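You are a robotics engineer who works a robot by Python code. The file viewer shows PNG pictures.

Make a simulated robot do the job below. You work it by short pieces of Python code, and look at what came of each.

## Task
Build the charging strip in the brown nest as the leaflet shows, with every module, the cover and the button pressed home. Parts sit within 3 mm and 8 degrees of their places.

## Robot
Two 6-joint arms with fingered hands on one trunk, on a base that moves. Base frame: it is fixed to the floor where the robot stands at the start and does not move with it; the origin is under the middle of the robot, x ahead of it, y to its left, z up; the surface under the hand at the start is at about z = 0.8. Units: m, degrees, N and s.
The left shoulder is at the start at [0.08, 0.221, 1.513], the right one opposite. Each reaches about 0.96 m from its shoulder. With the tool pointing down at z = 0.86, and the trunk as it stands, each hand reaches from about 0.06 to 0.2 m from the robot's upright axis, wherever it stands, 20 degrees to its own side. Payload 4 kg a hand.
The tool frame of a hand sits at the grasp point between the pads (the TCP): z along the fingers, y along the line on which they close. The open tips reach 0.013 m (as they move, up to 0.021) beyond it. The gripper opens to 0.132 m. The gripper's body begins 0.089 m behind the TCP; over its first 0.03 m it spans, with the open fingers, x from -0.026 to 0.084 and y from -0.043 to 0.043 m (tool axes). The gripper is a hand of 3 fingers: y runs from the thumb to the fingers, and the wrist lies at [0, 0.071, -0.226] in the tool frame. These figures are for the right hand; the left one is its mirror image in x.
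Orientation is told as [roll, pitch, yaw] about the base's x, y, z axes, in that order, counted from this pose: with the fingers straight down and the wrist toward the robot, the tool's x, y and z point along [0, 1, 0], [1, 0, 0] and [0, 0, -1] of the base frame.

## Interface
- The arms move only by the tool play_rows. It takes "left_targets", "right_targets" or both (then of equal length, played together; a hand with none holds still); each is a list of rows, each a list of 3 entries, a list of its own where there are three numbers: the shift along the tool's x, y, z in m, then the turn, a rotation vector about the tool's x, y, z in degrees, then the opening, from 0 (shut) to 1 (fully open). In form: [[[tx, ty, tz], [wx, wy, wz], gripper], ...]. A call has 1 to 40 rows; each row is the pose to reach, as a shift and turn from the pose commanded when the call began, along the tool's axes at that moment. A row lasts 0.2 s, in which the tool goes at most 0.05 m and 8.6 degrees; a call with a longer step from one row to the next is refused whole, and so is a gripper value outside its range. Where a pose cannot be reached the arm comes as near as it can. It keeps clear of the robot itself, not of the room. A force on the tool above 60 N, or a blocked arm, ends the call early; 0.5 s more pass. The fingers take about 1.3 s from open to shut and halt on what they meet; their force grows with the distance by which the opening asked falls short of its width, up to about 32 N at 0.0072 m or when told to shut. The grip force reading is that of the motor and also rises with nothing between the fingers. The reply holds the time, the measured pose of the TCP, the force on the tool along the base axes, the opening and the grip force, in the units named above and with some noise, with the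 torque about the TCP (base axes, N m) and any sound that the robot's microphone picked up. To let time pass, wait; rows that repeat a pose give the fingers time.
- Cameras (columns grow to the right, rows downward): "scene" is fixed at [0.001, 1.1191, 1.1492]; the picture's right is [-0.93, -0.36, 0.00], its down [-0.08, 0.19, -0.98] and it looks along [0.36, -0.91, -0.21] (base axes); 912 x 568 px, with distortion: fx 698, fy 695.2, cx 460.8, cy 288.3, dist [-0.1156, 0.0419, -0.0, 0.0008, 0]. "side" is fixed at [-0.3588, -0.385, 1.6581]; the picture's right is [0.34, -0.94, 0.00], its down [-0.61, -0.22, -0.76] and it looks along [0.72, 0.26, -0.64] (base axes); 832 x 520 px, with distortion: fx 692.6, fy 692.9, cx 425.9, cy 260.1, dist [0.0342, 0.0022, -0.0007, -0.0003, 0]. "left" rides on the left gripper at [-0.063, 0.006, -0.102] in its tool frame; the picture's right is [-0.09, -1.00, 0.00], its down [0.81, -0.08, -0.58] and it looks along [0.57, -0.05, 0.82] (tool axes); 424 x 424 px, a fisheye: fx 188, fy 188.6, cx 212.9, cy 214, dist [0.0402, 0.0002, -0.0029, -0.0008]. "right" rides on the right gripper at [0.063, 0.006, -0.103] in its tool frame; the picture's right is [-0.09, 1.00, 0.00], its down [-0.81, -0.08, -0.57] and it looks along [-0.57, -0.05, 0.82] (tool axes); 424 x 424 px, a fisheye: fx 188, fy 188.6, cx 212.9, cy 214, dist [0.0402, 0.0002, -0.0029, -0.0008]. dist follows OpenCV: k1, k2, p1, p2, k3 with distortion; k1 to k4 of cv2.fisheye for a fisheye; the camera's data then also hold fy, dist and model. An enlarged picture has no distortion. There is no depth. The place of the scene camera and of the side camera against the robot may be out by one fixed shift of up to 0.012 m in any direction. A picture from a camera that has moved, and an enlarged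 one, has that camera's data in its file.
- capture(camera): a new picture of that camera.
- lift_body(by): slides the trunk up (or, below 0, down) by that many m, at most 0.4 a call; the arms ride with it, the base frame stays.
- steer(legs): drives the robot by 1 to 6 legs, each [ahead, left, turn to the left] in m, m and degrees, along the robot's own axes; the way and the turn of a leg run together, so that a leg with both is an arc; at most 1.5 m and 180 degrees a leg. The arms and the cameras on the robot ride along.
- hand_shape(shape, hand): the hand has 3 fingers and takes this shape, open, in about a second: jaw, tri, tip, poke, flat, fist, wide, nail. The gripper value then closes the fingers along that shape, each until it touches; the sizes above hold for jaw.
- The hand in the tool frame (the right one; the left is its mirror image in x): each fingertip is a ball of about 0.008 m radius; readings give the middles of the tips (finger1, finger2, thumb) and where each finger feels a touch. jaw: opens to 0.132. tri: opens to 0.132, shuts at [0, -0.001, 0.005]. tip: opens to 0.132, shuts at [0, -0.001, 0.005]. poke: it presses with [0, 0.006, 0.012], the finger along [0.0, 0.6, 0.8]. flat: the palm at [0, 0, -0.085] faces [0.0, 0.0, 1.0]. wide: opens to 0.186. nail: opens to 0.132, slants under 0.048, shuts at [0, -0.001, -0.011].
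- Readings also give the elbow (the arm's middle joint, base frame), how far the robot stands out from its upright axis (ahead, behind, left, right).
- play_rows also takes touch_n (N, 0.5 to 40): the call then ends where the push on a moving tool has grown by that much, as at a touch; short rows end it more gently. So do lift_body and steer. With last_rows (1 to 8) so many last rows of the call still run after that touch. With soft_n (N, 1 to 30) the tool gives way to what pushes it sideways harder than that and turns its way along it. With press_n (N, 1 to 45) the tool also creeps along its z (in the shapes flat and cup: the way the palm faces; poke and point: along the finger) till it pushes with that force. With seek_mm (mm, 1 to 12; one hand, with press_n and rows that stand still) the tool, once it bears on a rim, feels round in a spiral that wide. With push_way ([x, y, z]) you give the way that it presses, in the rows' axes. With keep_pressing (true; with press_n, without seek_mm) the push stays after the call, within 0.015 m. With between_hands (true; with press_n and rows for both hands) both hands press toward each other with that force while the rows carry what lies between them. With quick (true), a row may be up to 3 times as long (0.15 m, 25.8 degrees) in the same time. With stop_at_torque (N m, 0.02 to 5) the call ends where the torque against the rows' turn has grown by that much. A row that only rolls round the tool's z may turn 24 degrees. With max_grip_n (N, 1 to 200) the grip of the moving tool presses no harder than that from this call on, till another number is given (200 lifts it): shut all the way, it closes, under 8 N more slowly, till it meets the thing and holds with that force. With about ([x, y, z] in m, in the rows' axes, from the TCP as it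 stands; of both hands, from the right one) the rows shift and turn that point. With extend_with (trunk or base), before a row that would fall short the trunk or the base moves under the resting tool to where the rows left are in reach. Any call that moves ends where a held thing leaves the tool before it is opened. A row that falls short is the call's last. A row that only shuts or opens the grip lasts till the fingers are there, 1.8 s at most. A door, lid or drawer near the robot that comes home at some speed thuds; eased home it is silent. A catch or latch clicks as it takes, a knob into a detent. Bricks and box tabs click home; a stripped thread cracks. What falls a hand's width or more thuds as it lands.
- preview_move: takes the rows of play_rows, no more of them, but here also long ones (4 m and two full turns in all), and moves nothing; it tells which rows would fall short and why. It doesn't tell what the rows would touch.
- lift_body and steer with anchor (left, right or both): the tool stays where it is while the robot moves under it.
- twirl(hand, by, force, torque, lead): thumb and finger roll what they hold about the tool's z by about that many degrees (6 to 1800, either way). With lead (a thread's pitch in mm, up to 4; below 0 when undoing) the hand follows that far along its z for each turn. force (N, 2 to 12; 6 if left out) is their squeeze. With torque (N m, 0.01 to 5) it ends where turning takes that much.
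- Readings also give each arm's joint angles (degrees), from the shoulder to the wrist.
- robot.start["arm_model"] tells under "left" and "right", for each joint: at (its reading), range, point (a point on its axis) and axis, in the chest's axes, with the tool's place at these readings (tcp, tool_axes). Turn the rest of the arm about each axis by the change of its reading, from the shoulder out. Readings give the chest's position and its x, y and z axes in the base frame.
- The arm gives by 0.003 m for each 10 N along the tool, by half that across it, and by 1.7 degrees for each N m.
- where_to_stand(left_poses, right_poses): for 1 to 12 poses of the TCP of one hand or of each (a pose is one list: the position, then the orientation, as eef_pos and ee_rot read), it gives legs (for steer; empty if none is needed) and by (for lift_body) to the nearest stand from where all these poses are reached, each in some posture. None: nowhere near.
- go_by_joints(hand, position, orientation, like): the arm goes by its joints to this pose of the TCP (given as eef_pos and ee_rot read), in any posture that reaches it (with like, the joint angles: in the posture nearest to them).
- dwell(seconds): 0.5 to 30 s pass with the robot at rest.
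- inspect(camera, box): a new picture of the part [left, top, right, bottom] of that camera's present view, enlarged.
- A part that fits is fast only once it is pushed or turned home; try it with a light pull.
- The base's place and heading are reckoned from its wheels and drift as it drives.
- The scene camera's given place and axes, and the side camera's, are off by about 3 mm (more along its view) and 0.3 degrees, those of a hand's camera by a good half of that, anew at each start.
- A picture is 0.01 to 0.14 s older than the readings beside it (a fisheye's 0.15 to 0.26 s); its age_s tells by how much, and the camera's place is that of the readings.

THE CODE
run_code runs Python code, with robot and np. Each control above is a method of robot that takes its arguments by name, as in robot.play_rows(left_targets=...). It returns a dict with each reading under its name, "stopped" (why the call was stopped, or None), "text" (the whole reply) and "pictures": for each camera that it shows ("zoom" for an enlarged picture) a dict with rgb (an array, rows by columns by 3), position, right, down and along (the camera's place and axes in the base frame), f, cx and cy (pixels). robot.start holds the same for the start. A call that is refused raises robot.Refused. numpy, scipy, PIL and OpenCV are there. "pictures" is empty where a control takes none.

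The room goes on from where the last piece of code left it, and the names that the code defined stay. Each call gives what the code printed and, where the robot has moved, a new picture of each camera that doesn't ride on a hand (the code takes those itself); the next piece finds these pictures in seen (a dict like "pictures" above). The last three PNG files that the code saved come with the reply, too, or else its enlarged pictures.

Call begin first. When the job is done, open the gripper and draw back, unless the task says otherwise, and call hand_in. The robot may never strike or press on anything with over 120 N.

Request:
begin()

```text
The code runs in /workdir/runs/start0.
time_s: 0.0
left_eef_pos: [0.2301, 0.7478, 1.0002]
left_ee_rot: [0.0, 0.1, 0.0]
left_force: [-0.1, -0.1, -0.1]
left_moment: [0.01, 0.01, -0.01]
left_opening: 0.132
left_grasp_force: 0.0
left_shape: jaw
left_fingertips: [[-0.0118, 0.0751, 0.004], [0.0121, 0.0741, 0.0052], [-0.0003, -0.075, 0.0048]]
left_joint angles: [67.5, 30.9, 0.0, 68.4, -39.6, -111.5, -78.4]
left_elbow: [0.1669, 0.4305, 1.2119]
right_eef_pos: [0.6683, -0.1304, 1.002]
right_ee_rot: [0.0, 0.1, 0.0]
right_force: [0.6, -0.4, -0.6]
right_moment: [0.0, 0.0, 0.01]
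right_opening: 0.1322
right_grasp_force: 0.1
right_shape: jaw
right_fingertips: [[0.0118, 0.0734, 0.0051], [-0.0113, 0.0735, 0.0045], [-0.0002, -0.0747, 0.0041]]
right_joint angles: [-7.6, 58.6, 0.0, 17.2, 5.4, -115.4, 8.2]
right_elbow: [0.4165, -0.1724, 1.3508]
trunk travel left (down, up): [-0.765, 0.075]
robot x, y, heading: [-0.0006, -0.0008, -0.3]
stands out: [0.799, 0.29, 0.795, 0.299]
chest position: [0.0049, 0.0016, 1.5121]
chest axes: [[1.0, 0.0, -0.0028], [0.0, 1.0, -0.0017], [0.0028, 0.0017, 1.0]]
at 0 s; pictures: scene, side
```

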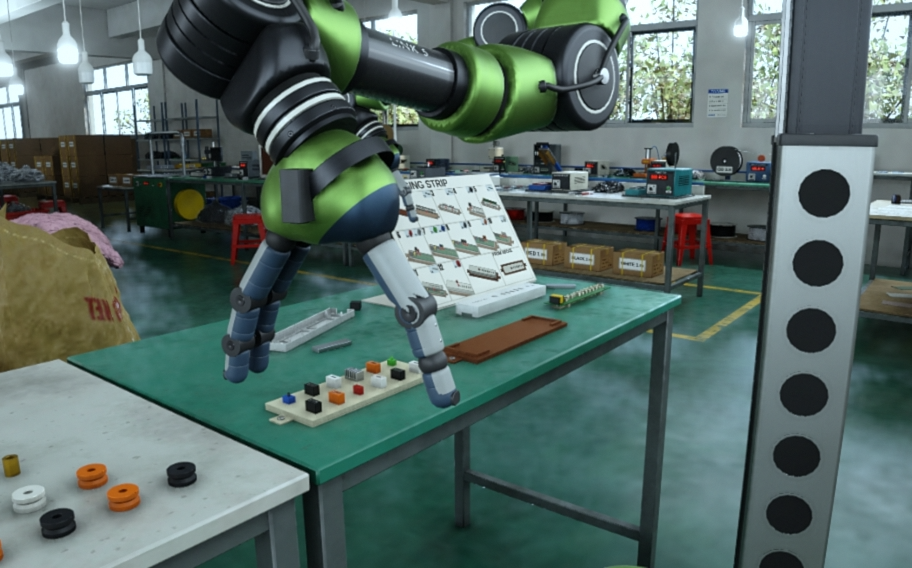

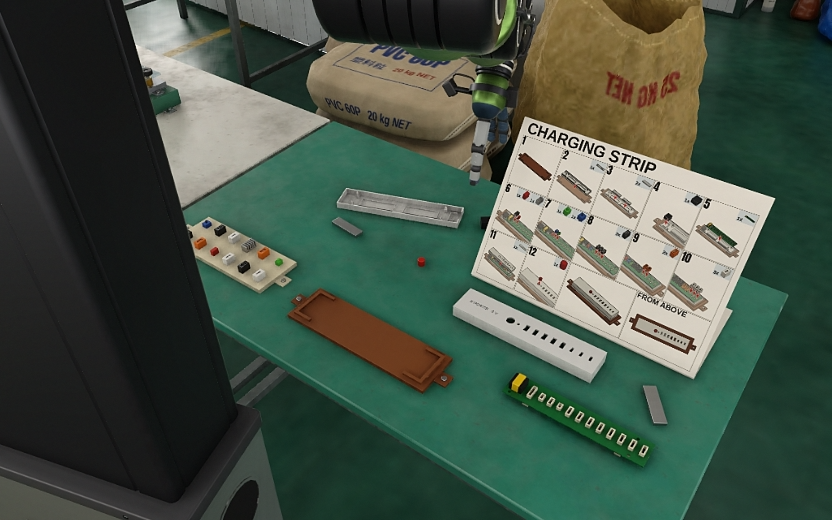

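```python
import numpy as np, cv2
from PIL import Image
def save(p,name,scale=1):
    a=p['rgb'] if isinstance(p,dict) else p
    im=Image.fromarray(np.asarray(a).astype('uint8'))
    if scale!=1: im=im.resize((int(im.width*scale),int(im.height*scale)),Image.LANCZOS)
    im.save(name)
r=robot.inspect(camera='side',box=[465,110,785,385]); 
print(r.keys()); z=r['pictures']['zoom']; print({k:(v if k!='rgb' else v.shape) for k,v in z.items()})
save(z,'a.png')
r=robot.inspect(camera='side',box=[500,130,640,230]); save(r['pictures']['zoom'],'b.png')
r=robot.inspect(camera='side',box=[630,160,770,270]); save(r['pictures']['zoom'],'c.png')
print(robot.start.keys()); print(robot.start['arm_model'])
```

```text
dict_keys(['stopped', 'text', '1.89 times; it has an f, cx and cy of its own', 'pictures'])
{'position': array([-0.3588, -0.385 ,  1.6581]), 'right': array([ 0.336 , -0.9419,  0.    ]), 'down': array([-0.6073, -0.2167, -0.7644]), 'along': array([ 0.7199,  0.2568, -0.6448]), 'f': 1308.2, 'cx': 42.9, 'cy': 282.6, 'age_s': 0.122, 'rgb': (518, 832, 3)}
dict_keys(['stopped', 'text', 'time_s', 'left_eef_pos', 'left_ee_rot', 'left_force', 'left_moment', 'left_opening', 'left_grasp_force', 'left_shape', 'left_fingertips', 'left_joint angles', 'left_elbow', 'right_eef_pos', 'right_ee_rot', 'right_force', 'right_moment', 'right_opening', 'right_grasp_force', 'right_shape', 'right_fingertips', 'right_joint angles', 'right_elbow', 'trunk travel left (down, up)', 'robot x, y, heading', 'stands out', 'chest position', 'chest axes', 'pictures', 'arm_model'])
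{'left': {'at': [67.46, 30.92, 0.0, 68.36, -39.55, -111.47, -78.39], 'range': [[-107.0, 107.0], [-66.0, 124.0], [0.0, 0.0], [2.0, 147.0], [-164.0, 164.0], [-115.0, 115.0], [-172.0, 172.0]], 'point': [[0.0754, 0.2182, 0.1043], [0.0757, 0.2183, 0.0007], [0.0981, 0.2719, -0.0956], [0.1629, 0.4269, -0.3009], [0.2067, 0.5323, -0.3204], [0.2946, 0.7442, -0.2823], [0.2498, 0.7443, -0.3361]], 'axis': [[-0.0028, -0.0017, 1.0], [0.9236, -0.3833, 0.002], [0.0, 0.0, 0.0], [0.9236, -0.3833, 0.002], [-0.3779, -0.9112, -0.1639], [0.7533, -0.1997, -0.6267], [0.6393, -0.0018, 0.769]], 'slides': [False, False, False, False, False, False, False], 'tcp': [0.2249, 0.7447, -0.5082], 'tool_axes': [[-0.0001, 1.0, 0.0024], [1.0, 0.0001, 0.0046], [0.0046, 0.0024, -1.0]]}, 'right': {'at': [-7.64, 58.64, 0.0, 17.21, 5.44, -115.41, 8.19], 'range': [[-107.0, 107.0], [-66.0, 124.0], [0.0, 0.0], [2.0, 147.0], [-164.0, 164.0], [-115.0, 115.0], [-172.0, 172.0]], 'point': [[0.0754, -0.2235, 0.1036], [0.0757, -0.2233, 0.0], [0.1711, -0.2105, -0.0583], [0.4131, -0.1779, -0.1617], [0.5093, -0.1649, -0.225], [0.7329, -0.1348, -0.2812], [0.6882, -0.1347, -0.335]], 'axis': [[0.0028, 0.0017, -1.0], [0.133, -0.9911, -0.0013], [0.0, 0.0, 0.0], [0.133, -0.9911, -0.0013], [0.9617, 0.1293, -0.2416], [0.1096, -0.9896, -0.0933], [-0.6396, 0.0016, -0.7687]], 'slides': [False, False, False, False, False, False, False], 'tcp': [0.6632, -0.1343, -0.5071], 'tool_axes': [[-0.0001, 1.0, 0.0022], [1.0, 0.0001, 0.0041], [0.0041, 0.0022, -1.0]]}}
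at 0 s; pictures: a.png, b.png, c.png
```

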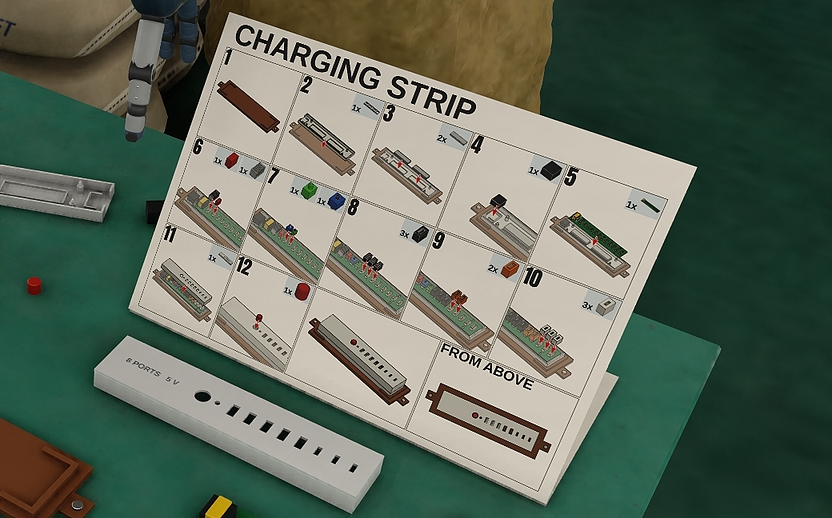

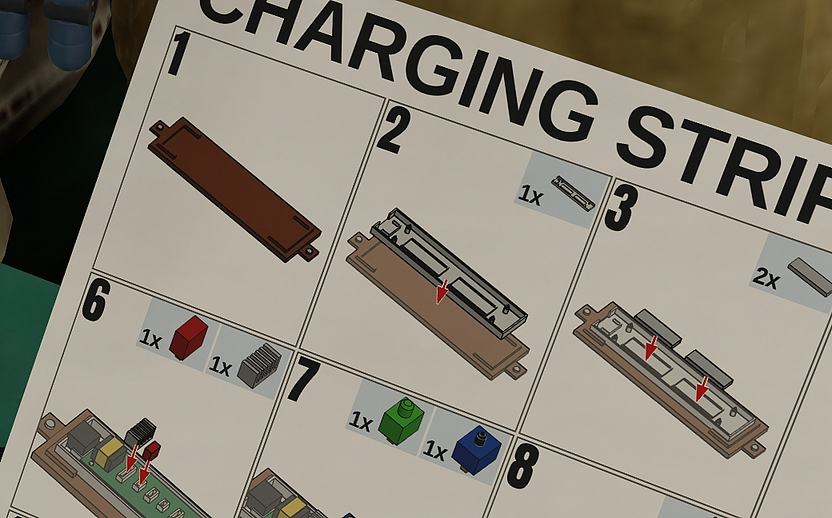

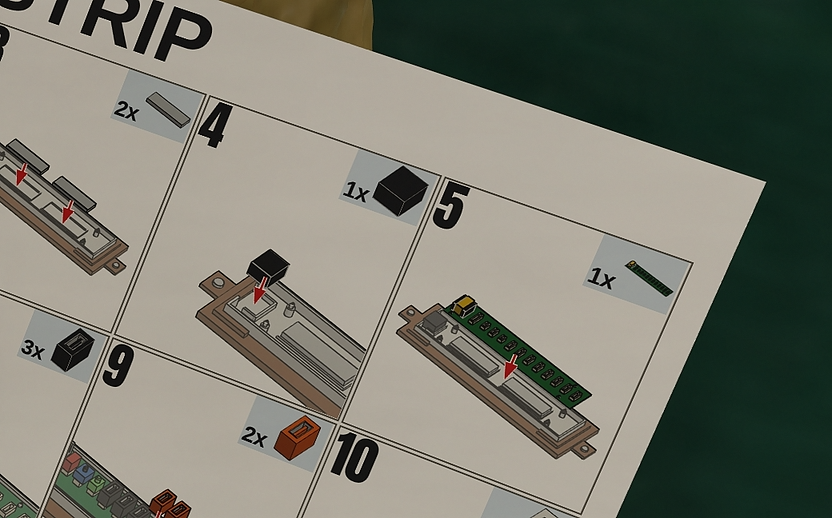

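```python
def zoom(cam,box,name=None,scale=1):
    r=robot.inspect(camera=cam,box=[int(b) for b in box]); z=r['pictures']['zoom']
    if name: save(z,name,scale)
    return z
zoom('side',[485,175,590,262],'a.png',1.6)
zoom('side',[565,205,675,300],'b.png',1.6)
zoom('side',[630,225,745,320],'c.png',1.6)
```

```text
at 0 s; pictures: a.png, b.png, c.png
```

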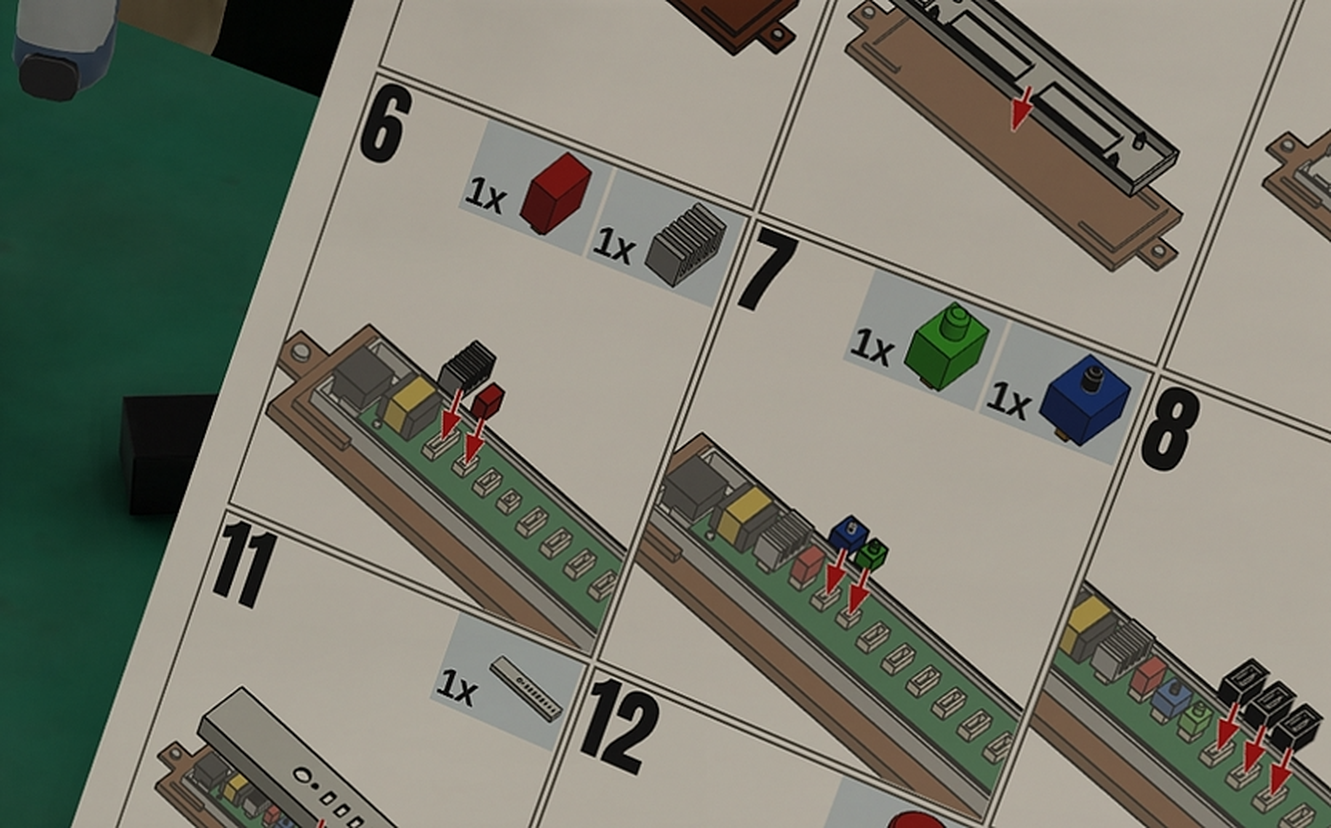

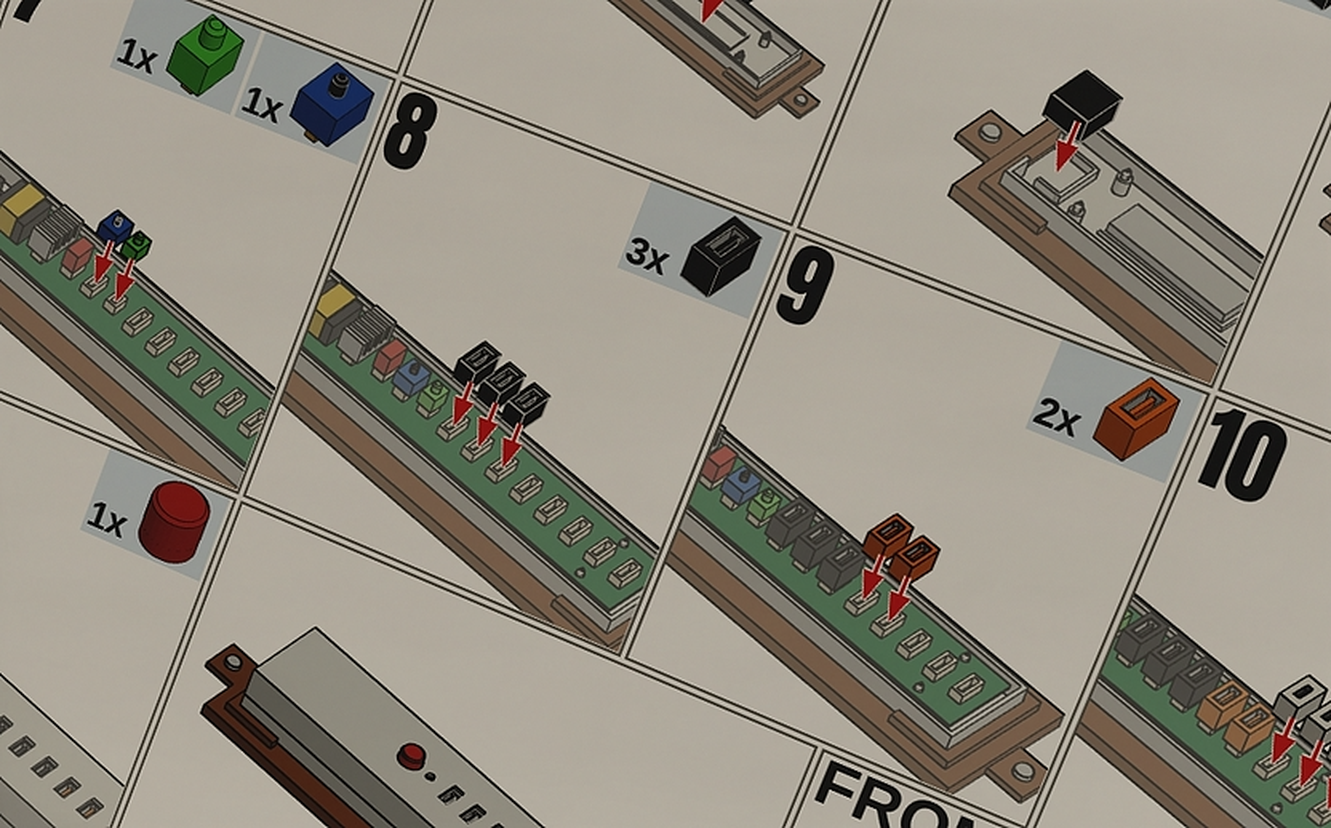

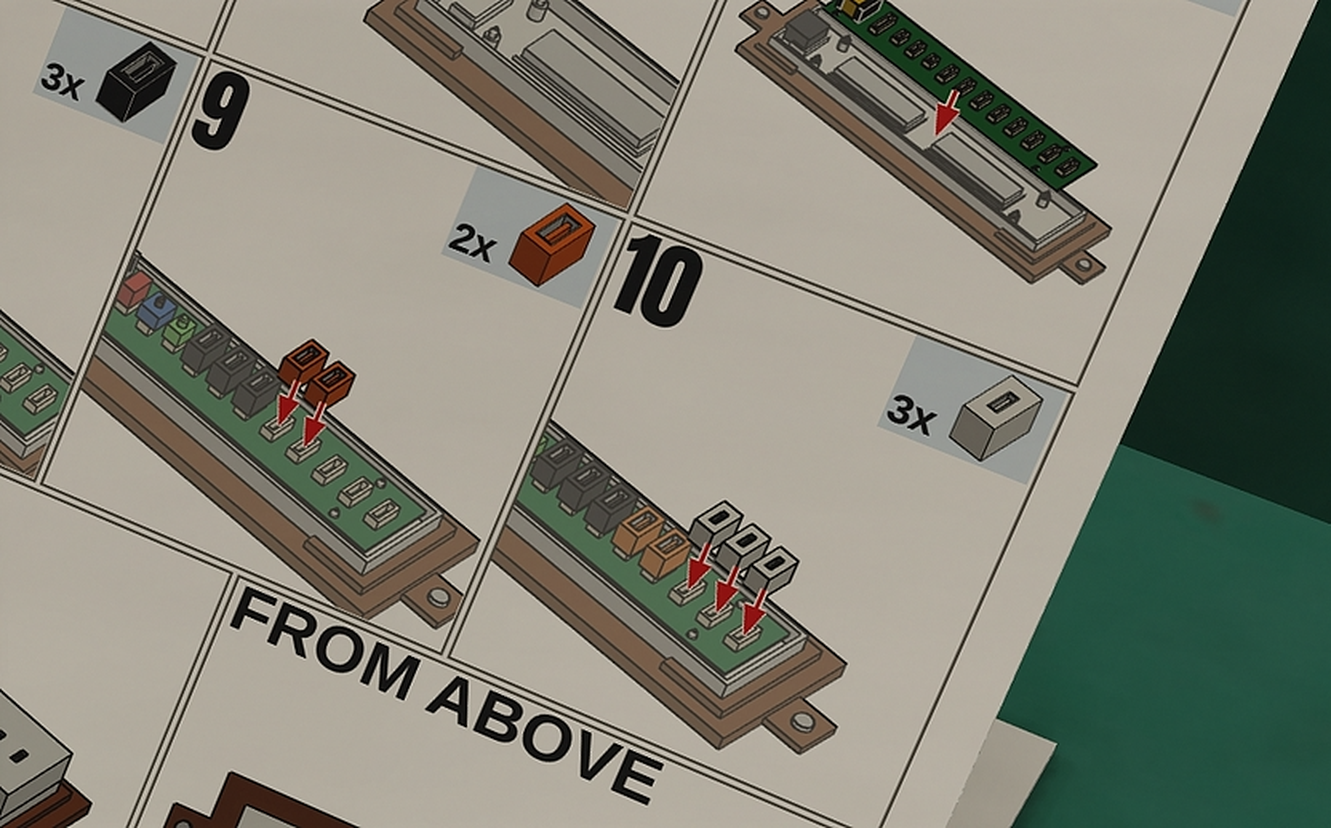

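```python
zoom('side',[468,225,588,320],'a.png',1.6)
zoom('side',[560,270,720,380],'b.png',1.6)
zoom('side',[545,140,690,240],'c.png',1.6)
```

```text
at 0 s; pictures: a.png, b.png, c.png
```

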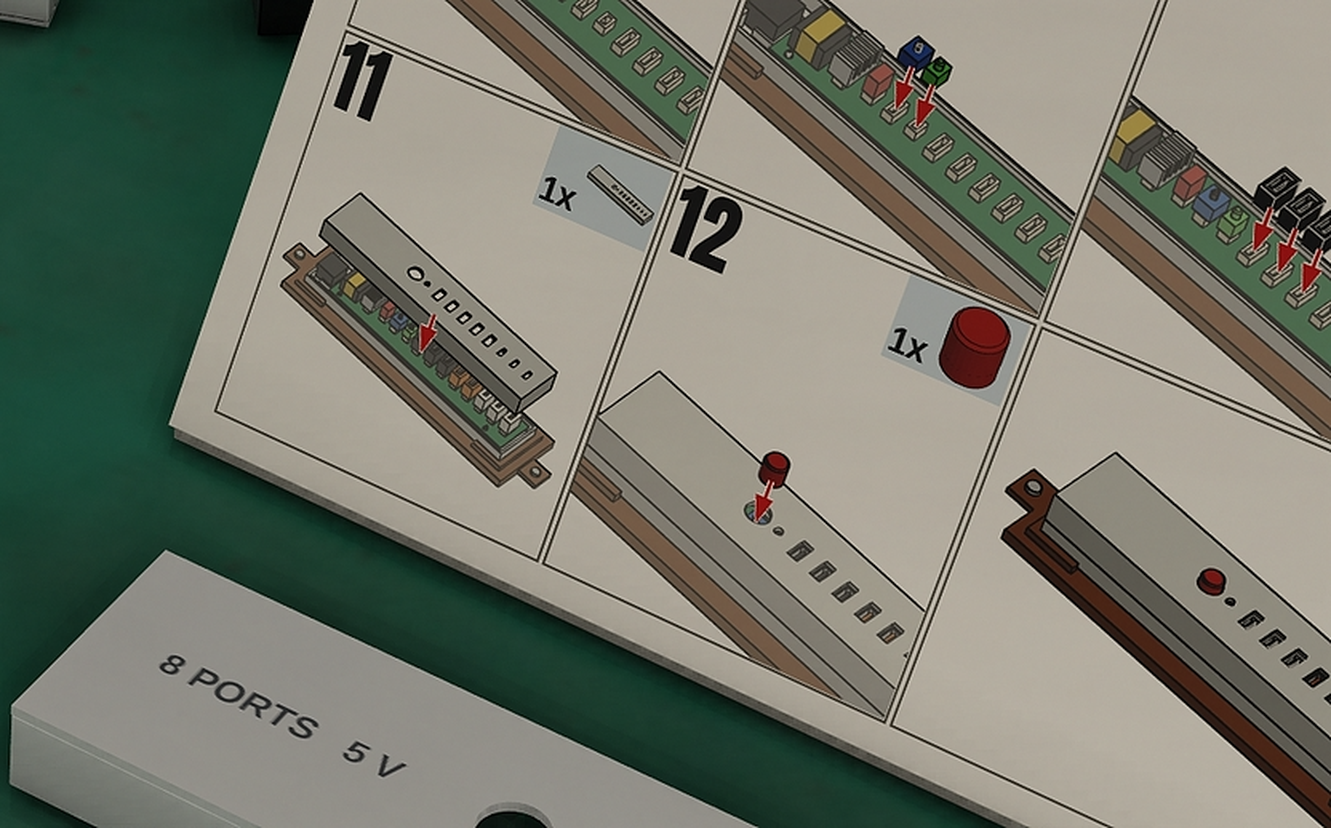

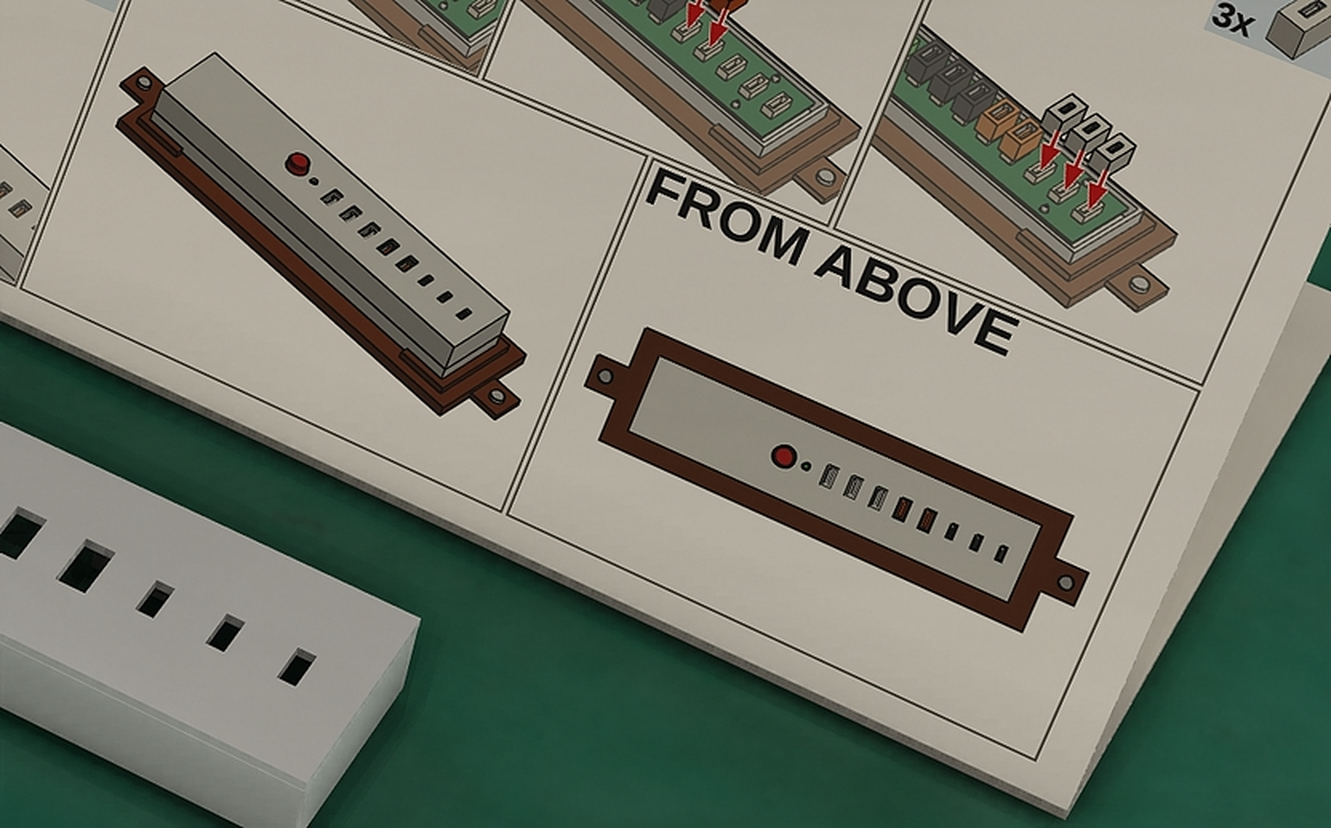

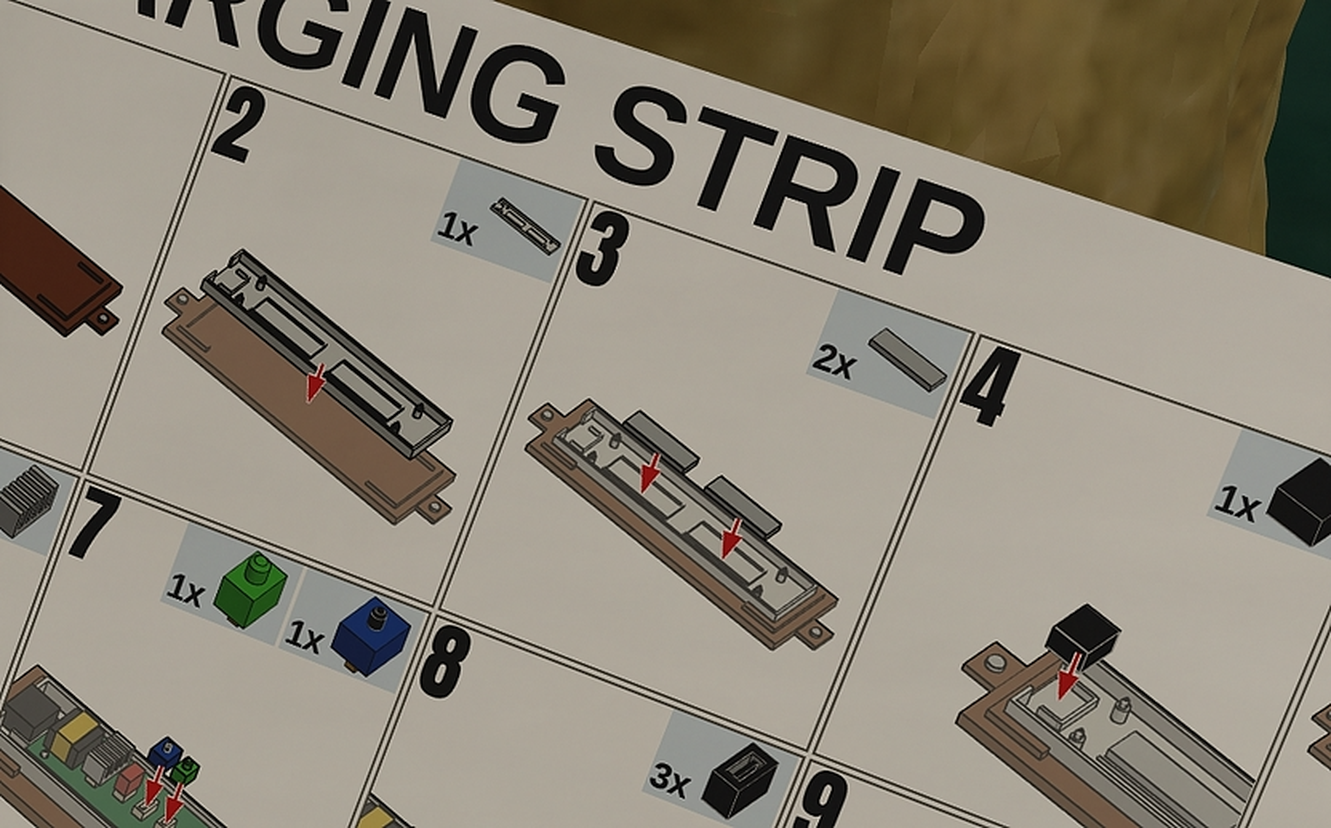

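```python
zoom('side',[175,205,315,300],'a.png',1.6)
zoom('side',[320,170,500,280],'b.png',1.6)
zoom('side',[280,280,465,400],'c.png',1.6)
```

```text
at 0 s; pictures: a.png, b.png, c.png
```

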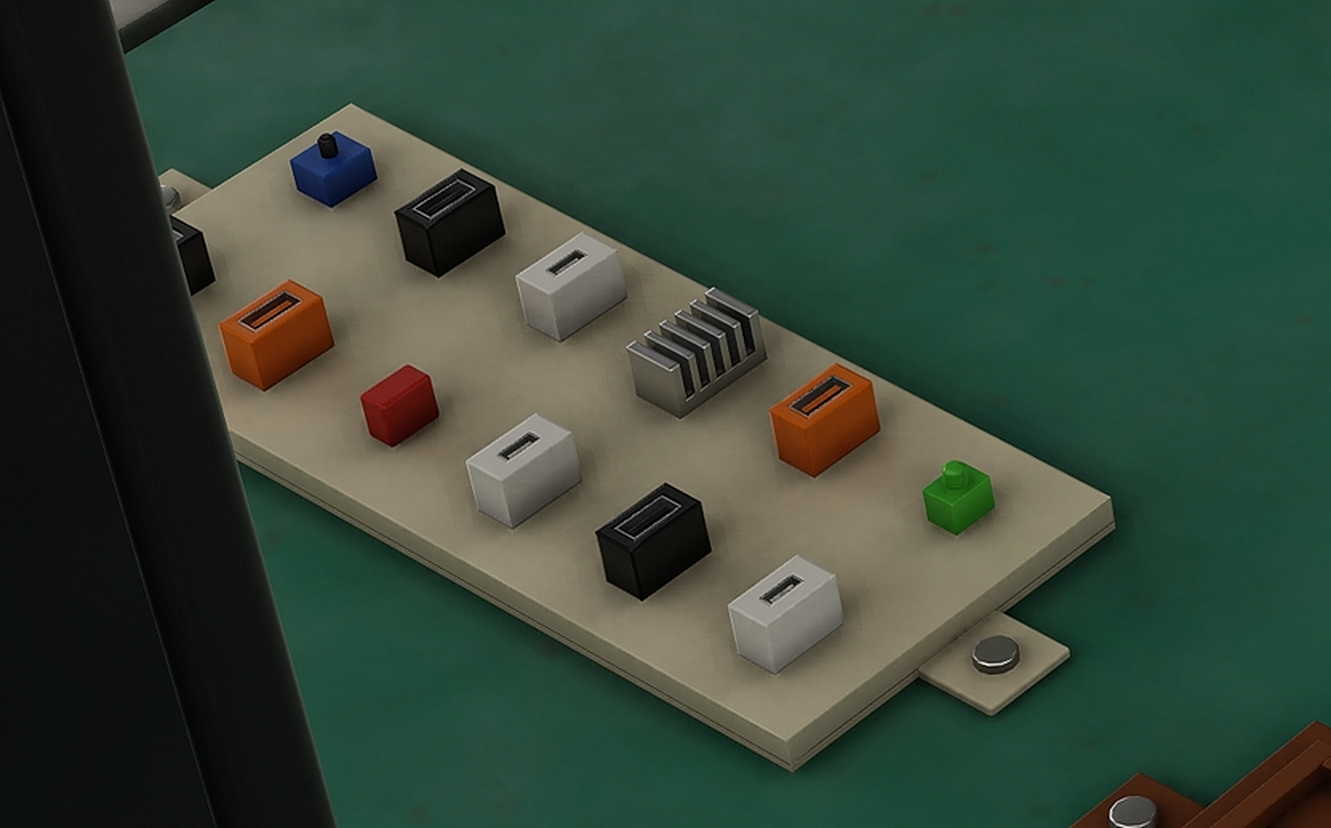

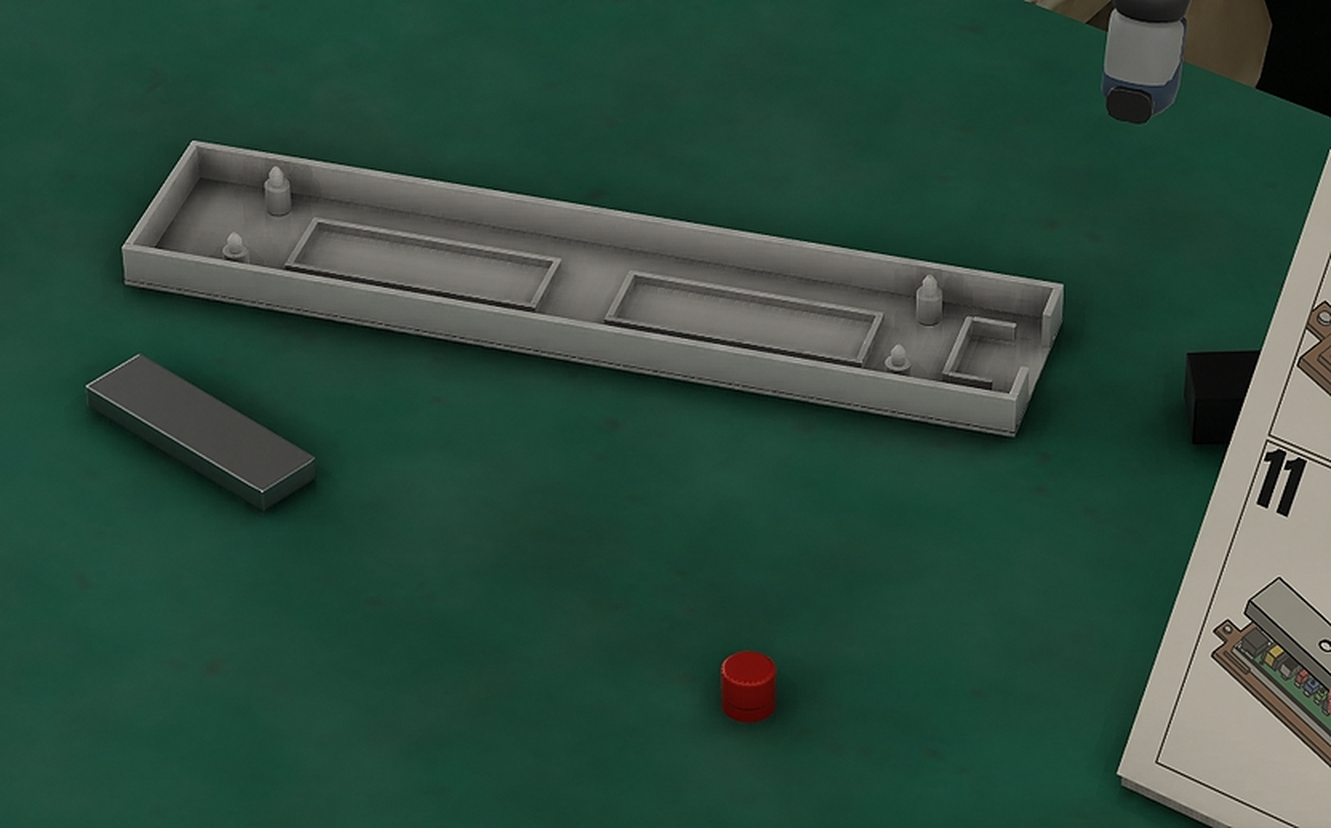

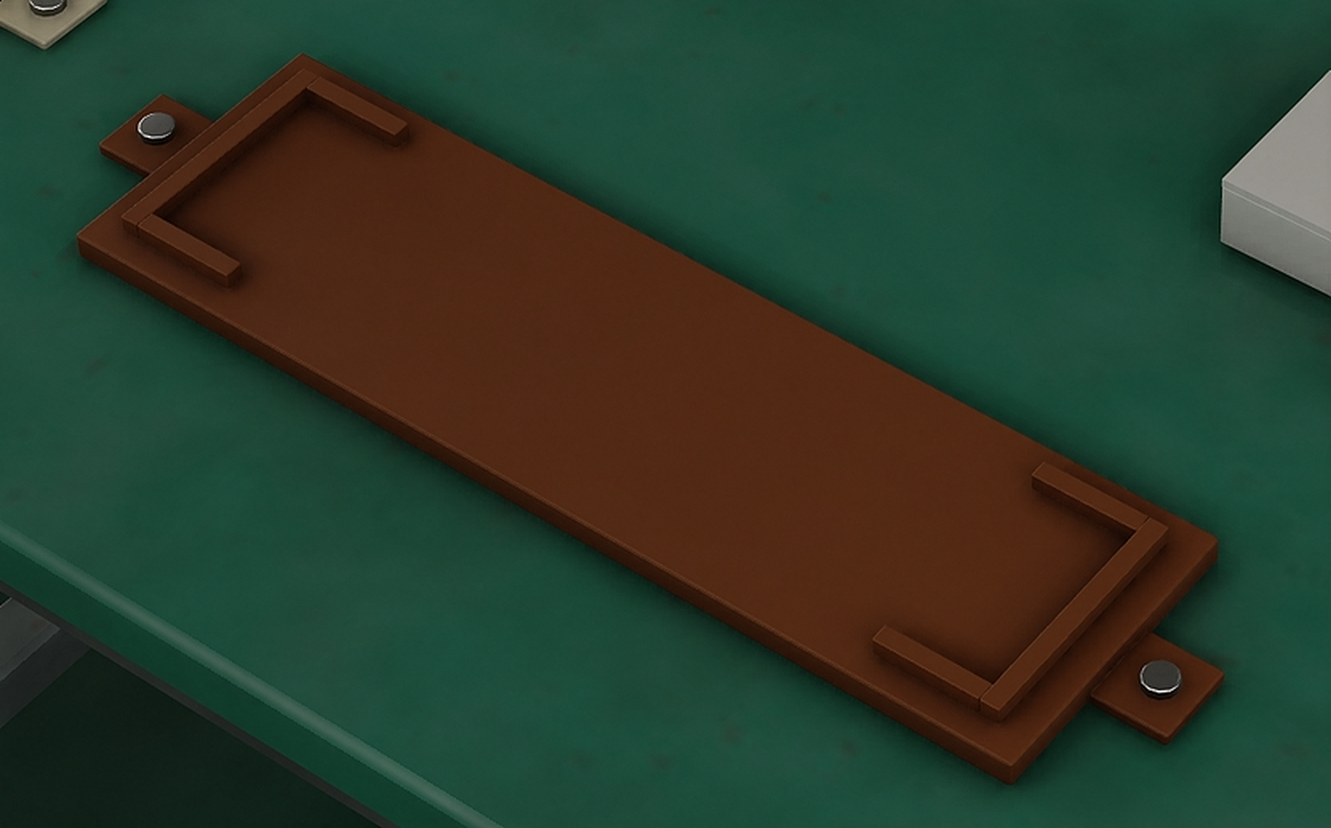

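```python
zoom('side',[495,360,675,475],'a.png',1.6)
zoom('side',[445,280,615,390],'b.png',1.6)
zoom('scene',[255,335,435,440],'c.png',1.6)
```

```text
at 0 s; pictures: a.png, b.png, c.png
```

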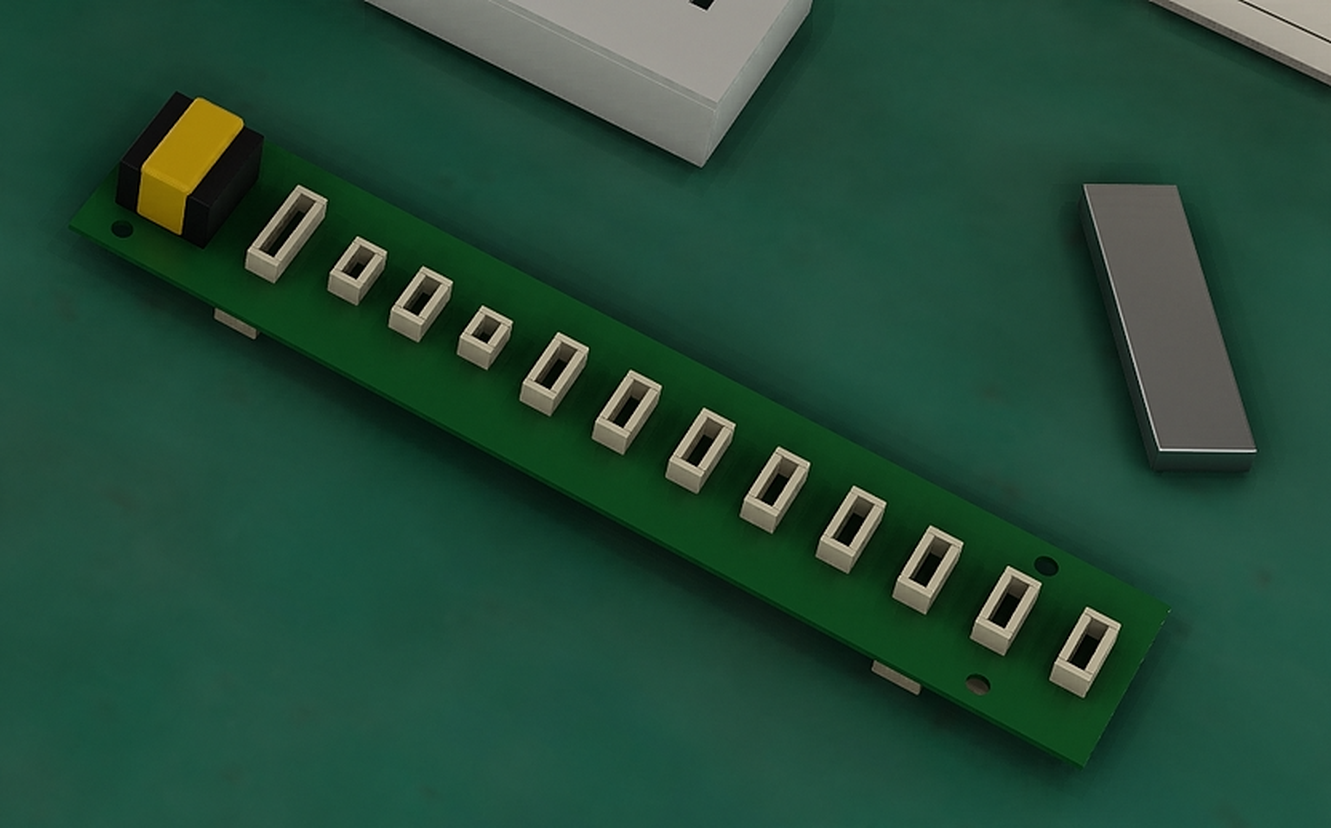

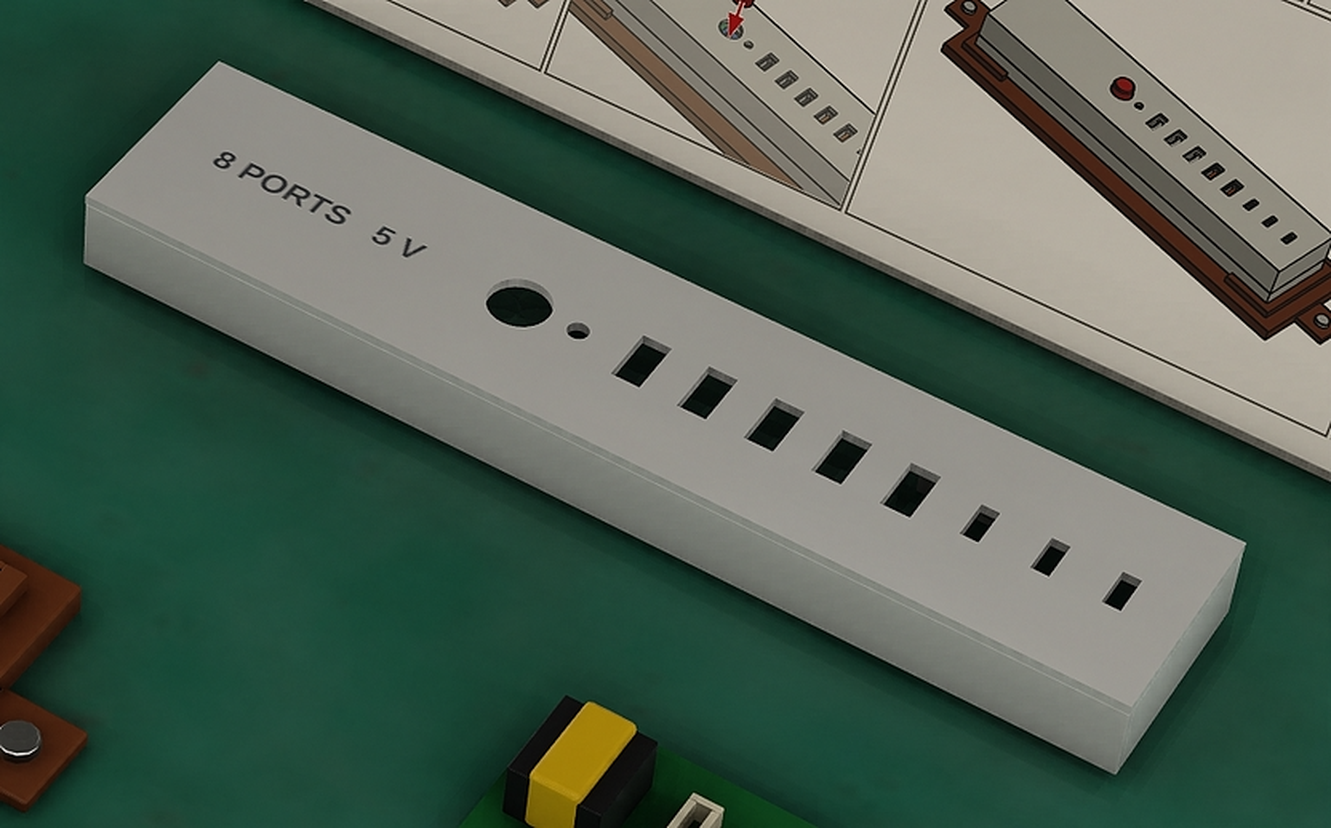

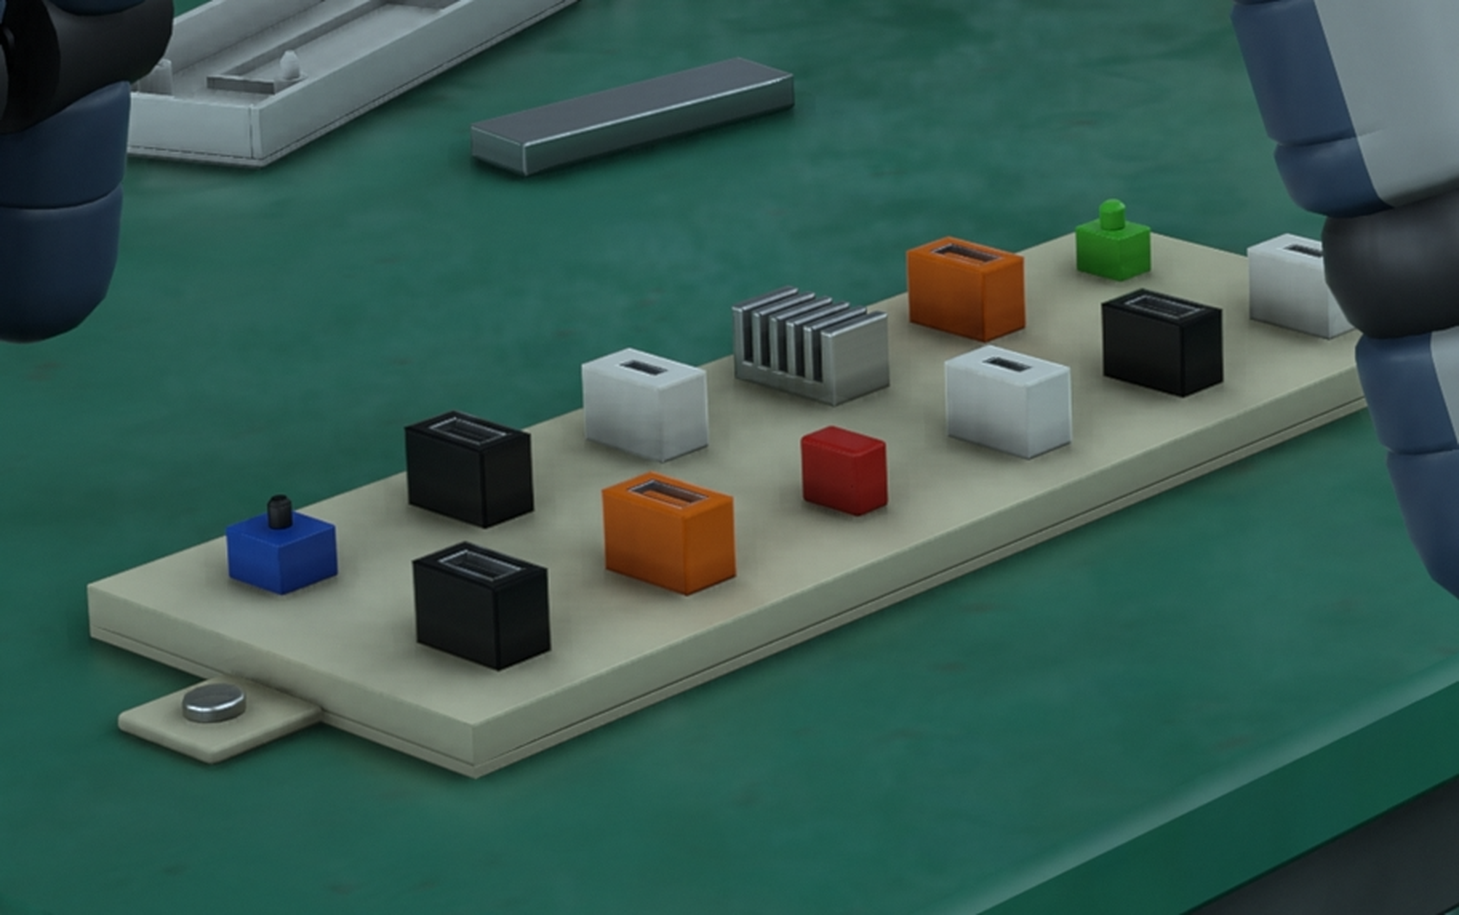

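```python
import time
from scipy.spatial.transform import Rotation as Rot
np.set_printoptions(precision=4,suppress=True,linewidth=160)
for k,v in robot.start['pictures'].items(): print(k,{a:(b if a!='rgb' else b.shape) for a,b in v.items()})
def camR(p): 
    R=np.array([p['right'],p['down'],p['along']],float).T
    u,s,vt=np.linalg.svd(R); return u@vt
def project(p,P):
    P=np.asarray(P,float); sh=P.shape[:-1]; Q=(P.reshape(-1,3)-np.array(p['position']))@camR(p)
    fx=p['f']; fy=p.get('fy',fx); d=p.get('dist',None)
    x=Q[:,0]/Q[:,2]; y=Q[:,1]/Q[:,2]
    if d is not None and len(d)==4:
        r=np.hypot(Q[:,0],Q[:,1])+1e-12; th=np.arctan2(r,Q[:,2]); td=th*(1+d[0]*th**2+d[1]*th**4+d[2]*th**6+d[3]*th**8)
        x=Q[:,0]/r*td; y=Q[:,1]/r*td
    elif d is not None:
        r2=x*x+y*y; k=1+d[0]*r2+d[1]*r2**2+d[4]*r2**3
        x,y=x*k+2*d[2]*x*y+d[3]*(r2+2*x*x), y*k+d[2]*(r2+2*y*y)+2*d[3]*x*y
    return np.stack([fx*x+p['cx'],fy*y+p['cy']],-1).reshape(sh+(2,))
def ray(p,uv):
    fx=p['f']; fy=p.get('fy',fx); d=p.get('dist',None)
    K=np.array([[fx,0,p['cx']],[0,fy,p['cy']],[0,0,1.]]); pt=np.array(uv,float).reshape(-1,1,2)
    if d is None: n=np.stack([(pt[:,0,0]-p['cx'])/fx,(pt[:,0,1]-p['cy'])/fy],-1)
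    elif len(d)==4: n=cv2.fisheye.undistortPoints(pt,K,np.array(d,float))[:,0]
    else: n=cv2.undistortPoints(pt,K,np.array(d,float))[:,0]
    v=np.c_[n,np.ones(len(n))]@camR(p).T; v/=np.linalg.norm(v,axis=1)[:,None]
    return v[0] if np.ndim(uv)==1 else v
def onz(p,uv,z):
    v=ray(p,uv); o=np.array(p['position']); 
    t=(z-o[2])/v[...,2]; return o+v*np.asarray(t)[...,None]
def tri(obs):
    A=np.zeros((3,3));b=np.zeros(3);L=[]
    for p,uv in obs:
        v=ray(p,uv);o=np.array(p['position']);M=np.eye(3)-np.outer(v,v);A+=M;b+=M@o;L.append((M,o))
    X=np.linalg.solve(A,b); return X,np.array([np.linalg.norm(M@(X-o)) for M,o in L])
def ortho(p,xr,yr,z,res,grid=None,name=None):
    # top view: up = +x, right = -y
    xs=np.arange(xr[1],xr[0],-res); ys=np.arange(yr[1],yr[0],-res)
    Y,X=np.meshgrid(ys,xs); uv=project(p,np.stack([X,Y,np.full_like(X,z)],-1)).astype('float32')
    im=cv2.remap(np.asarray(p['rgb']).astype('uint8'),uv[...,0],uv[...,1],cv2.INTER_CUBIC)
    if grid:
        ov=im.copy()
        for x in np.arange(np.ceil(xr[0]/grid)*grid,xr[1],grid):
            r=int(round((xr[1]-x)/res)); cv2.line(ov,(0,r),(im.shape[1],r),(255,255,0),1); cv2.putText(im,'%.3f'%x,(2,r-2),0,0.4,(255,255,255),1);cv2.putText(ov,'%.3f'%x,(2,r-2),0,0.4,(255,255,255),1)
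        for y in np.arange(np.ceil(yr[0]/grid)*grid,yr[1],grid):
            c=int(round((yr[1]-y)/res)); cv2.line(ov,(c,0),(c,im.shape[0]),(255,255,0),1); cv2.putText(im,'%.3f'%y,(c+2,12),0,0.4,(255,255,255),1);cv2.putText(ov,'%.3f'%y,(c+2,12),0,0.4,(255,255,255),1)
        im=cv2.addWeighted(im,0.7,ov,0.3,0)
    if name: save(im,name)
    return im
S0=robot.start['pictures']['side']; C0=robot.start['pictures']['scene']
ortho(S0,(0.15,1.0),(-0.75,0.65),0.8,0.001,0.1,'a.png')
print(tri([(S0,(421,259)),(S0,(421,259))][:1]+[(C0,(400,330))]))
print('tray bolt?', tri([(S0,(207,217)),(C0,(265,403))]))
print('table corner', tri([(S0,(332,121)),(C0,(68,358))]))
```

```text
scene {'position': array([0.001 , 1.1191, 1.1492]), 'right': array([-0.9313, -0.3641,  0.    ]), 'down': array([-0.0753,  0.1927, -0.9784]), 'along': array([ 0.3562, -0.9112, -0.2069]), 'f': 698.0, 'cx': 460.8, 'cy': 288.3, 'fy': 695.2, 'dist': array([-0.1156,  0.0419, -0.    ,  0.0008,  0.    ]), 'model': 'radial', 'age_s': 0.113, 'rgb': (568, 912, 3)}
right {'position': array([ 0.6747, -0.0679,  1.1057]), 'right': array([ 0.9956, -0.0934, -0.0016]), 'down': array([-0.0753, -0.813 ,  0.5774]), 'along': array([-0.0552, -0.5747, -0.8165]), 'f': 188.0, 'cx': 212.9, 'cy': 214.0, 'fy': 188.6, 'dist': array([ 0.0402,  0.0002, -0.0029, -0.0008]), 'model': 'fisheye', 'age_s': 0.245, 'rgb': (424, 424, 3)}
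left {'position': array([0.2377, 0.6846, 1.1018]), 'right': array([-0.9956, -0.0934,  0.001 ]), 'down': array([-0.0759,  0.8155,  0.5738]), 'along': array([-0.0544,  0.5713, -0.8189]), 'f': 188.0, 'cx': 212.9, 'cy': 214.0, 'fy': 188.6, 'dist': array([ 0.0402,  0.0002, -0.0029, -0.0008]), 'model': 'fisheye', 'age_s': 0.203, 'rgb': (424, 424, 3)}
side {'position': array([-0.3588, -0.385 ,  1.6581]), 'right': array([ 0.336 , -0.9419,  0.    ]), 'down': array([-0.6073, -0.2167, -0.7644]), 'along': array([ 0.7199,  0.2568, -0.6448]), 'f': 692.6, 'cx': 425.9, 'cy': 260.1, 'fy': 692.9, 'dist': array([ 0.0342,  0.0022, -0.0007, -0.0003,  0.    ]), 'model': 'radial', 'age_s': 0.122, 'rgb': (520, 832, 3)}
(array([ 0.5841, -0.0375,  0.8016]), array([0.0089, 0.0089]))
tray bolt? (array([0.5572, 0.4128, 0.8142]), array([0.0031, 0.0031]))
table corner (array([1.0135, 0.3523, 0.8044]), array([0.0052, 0.0052]))
at 0 s; pictures: a.png
```

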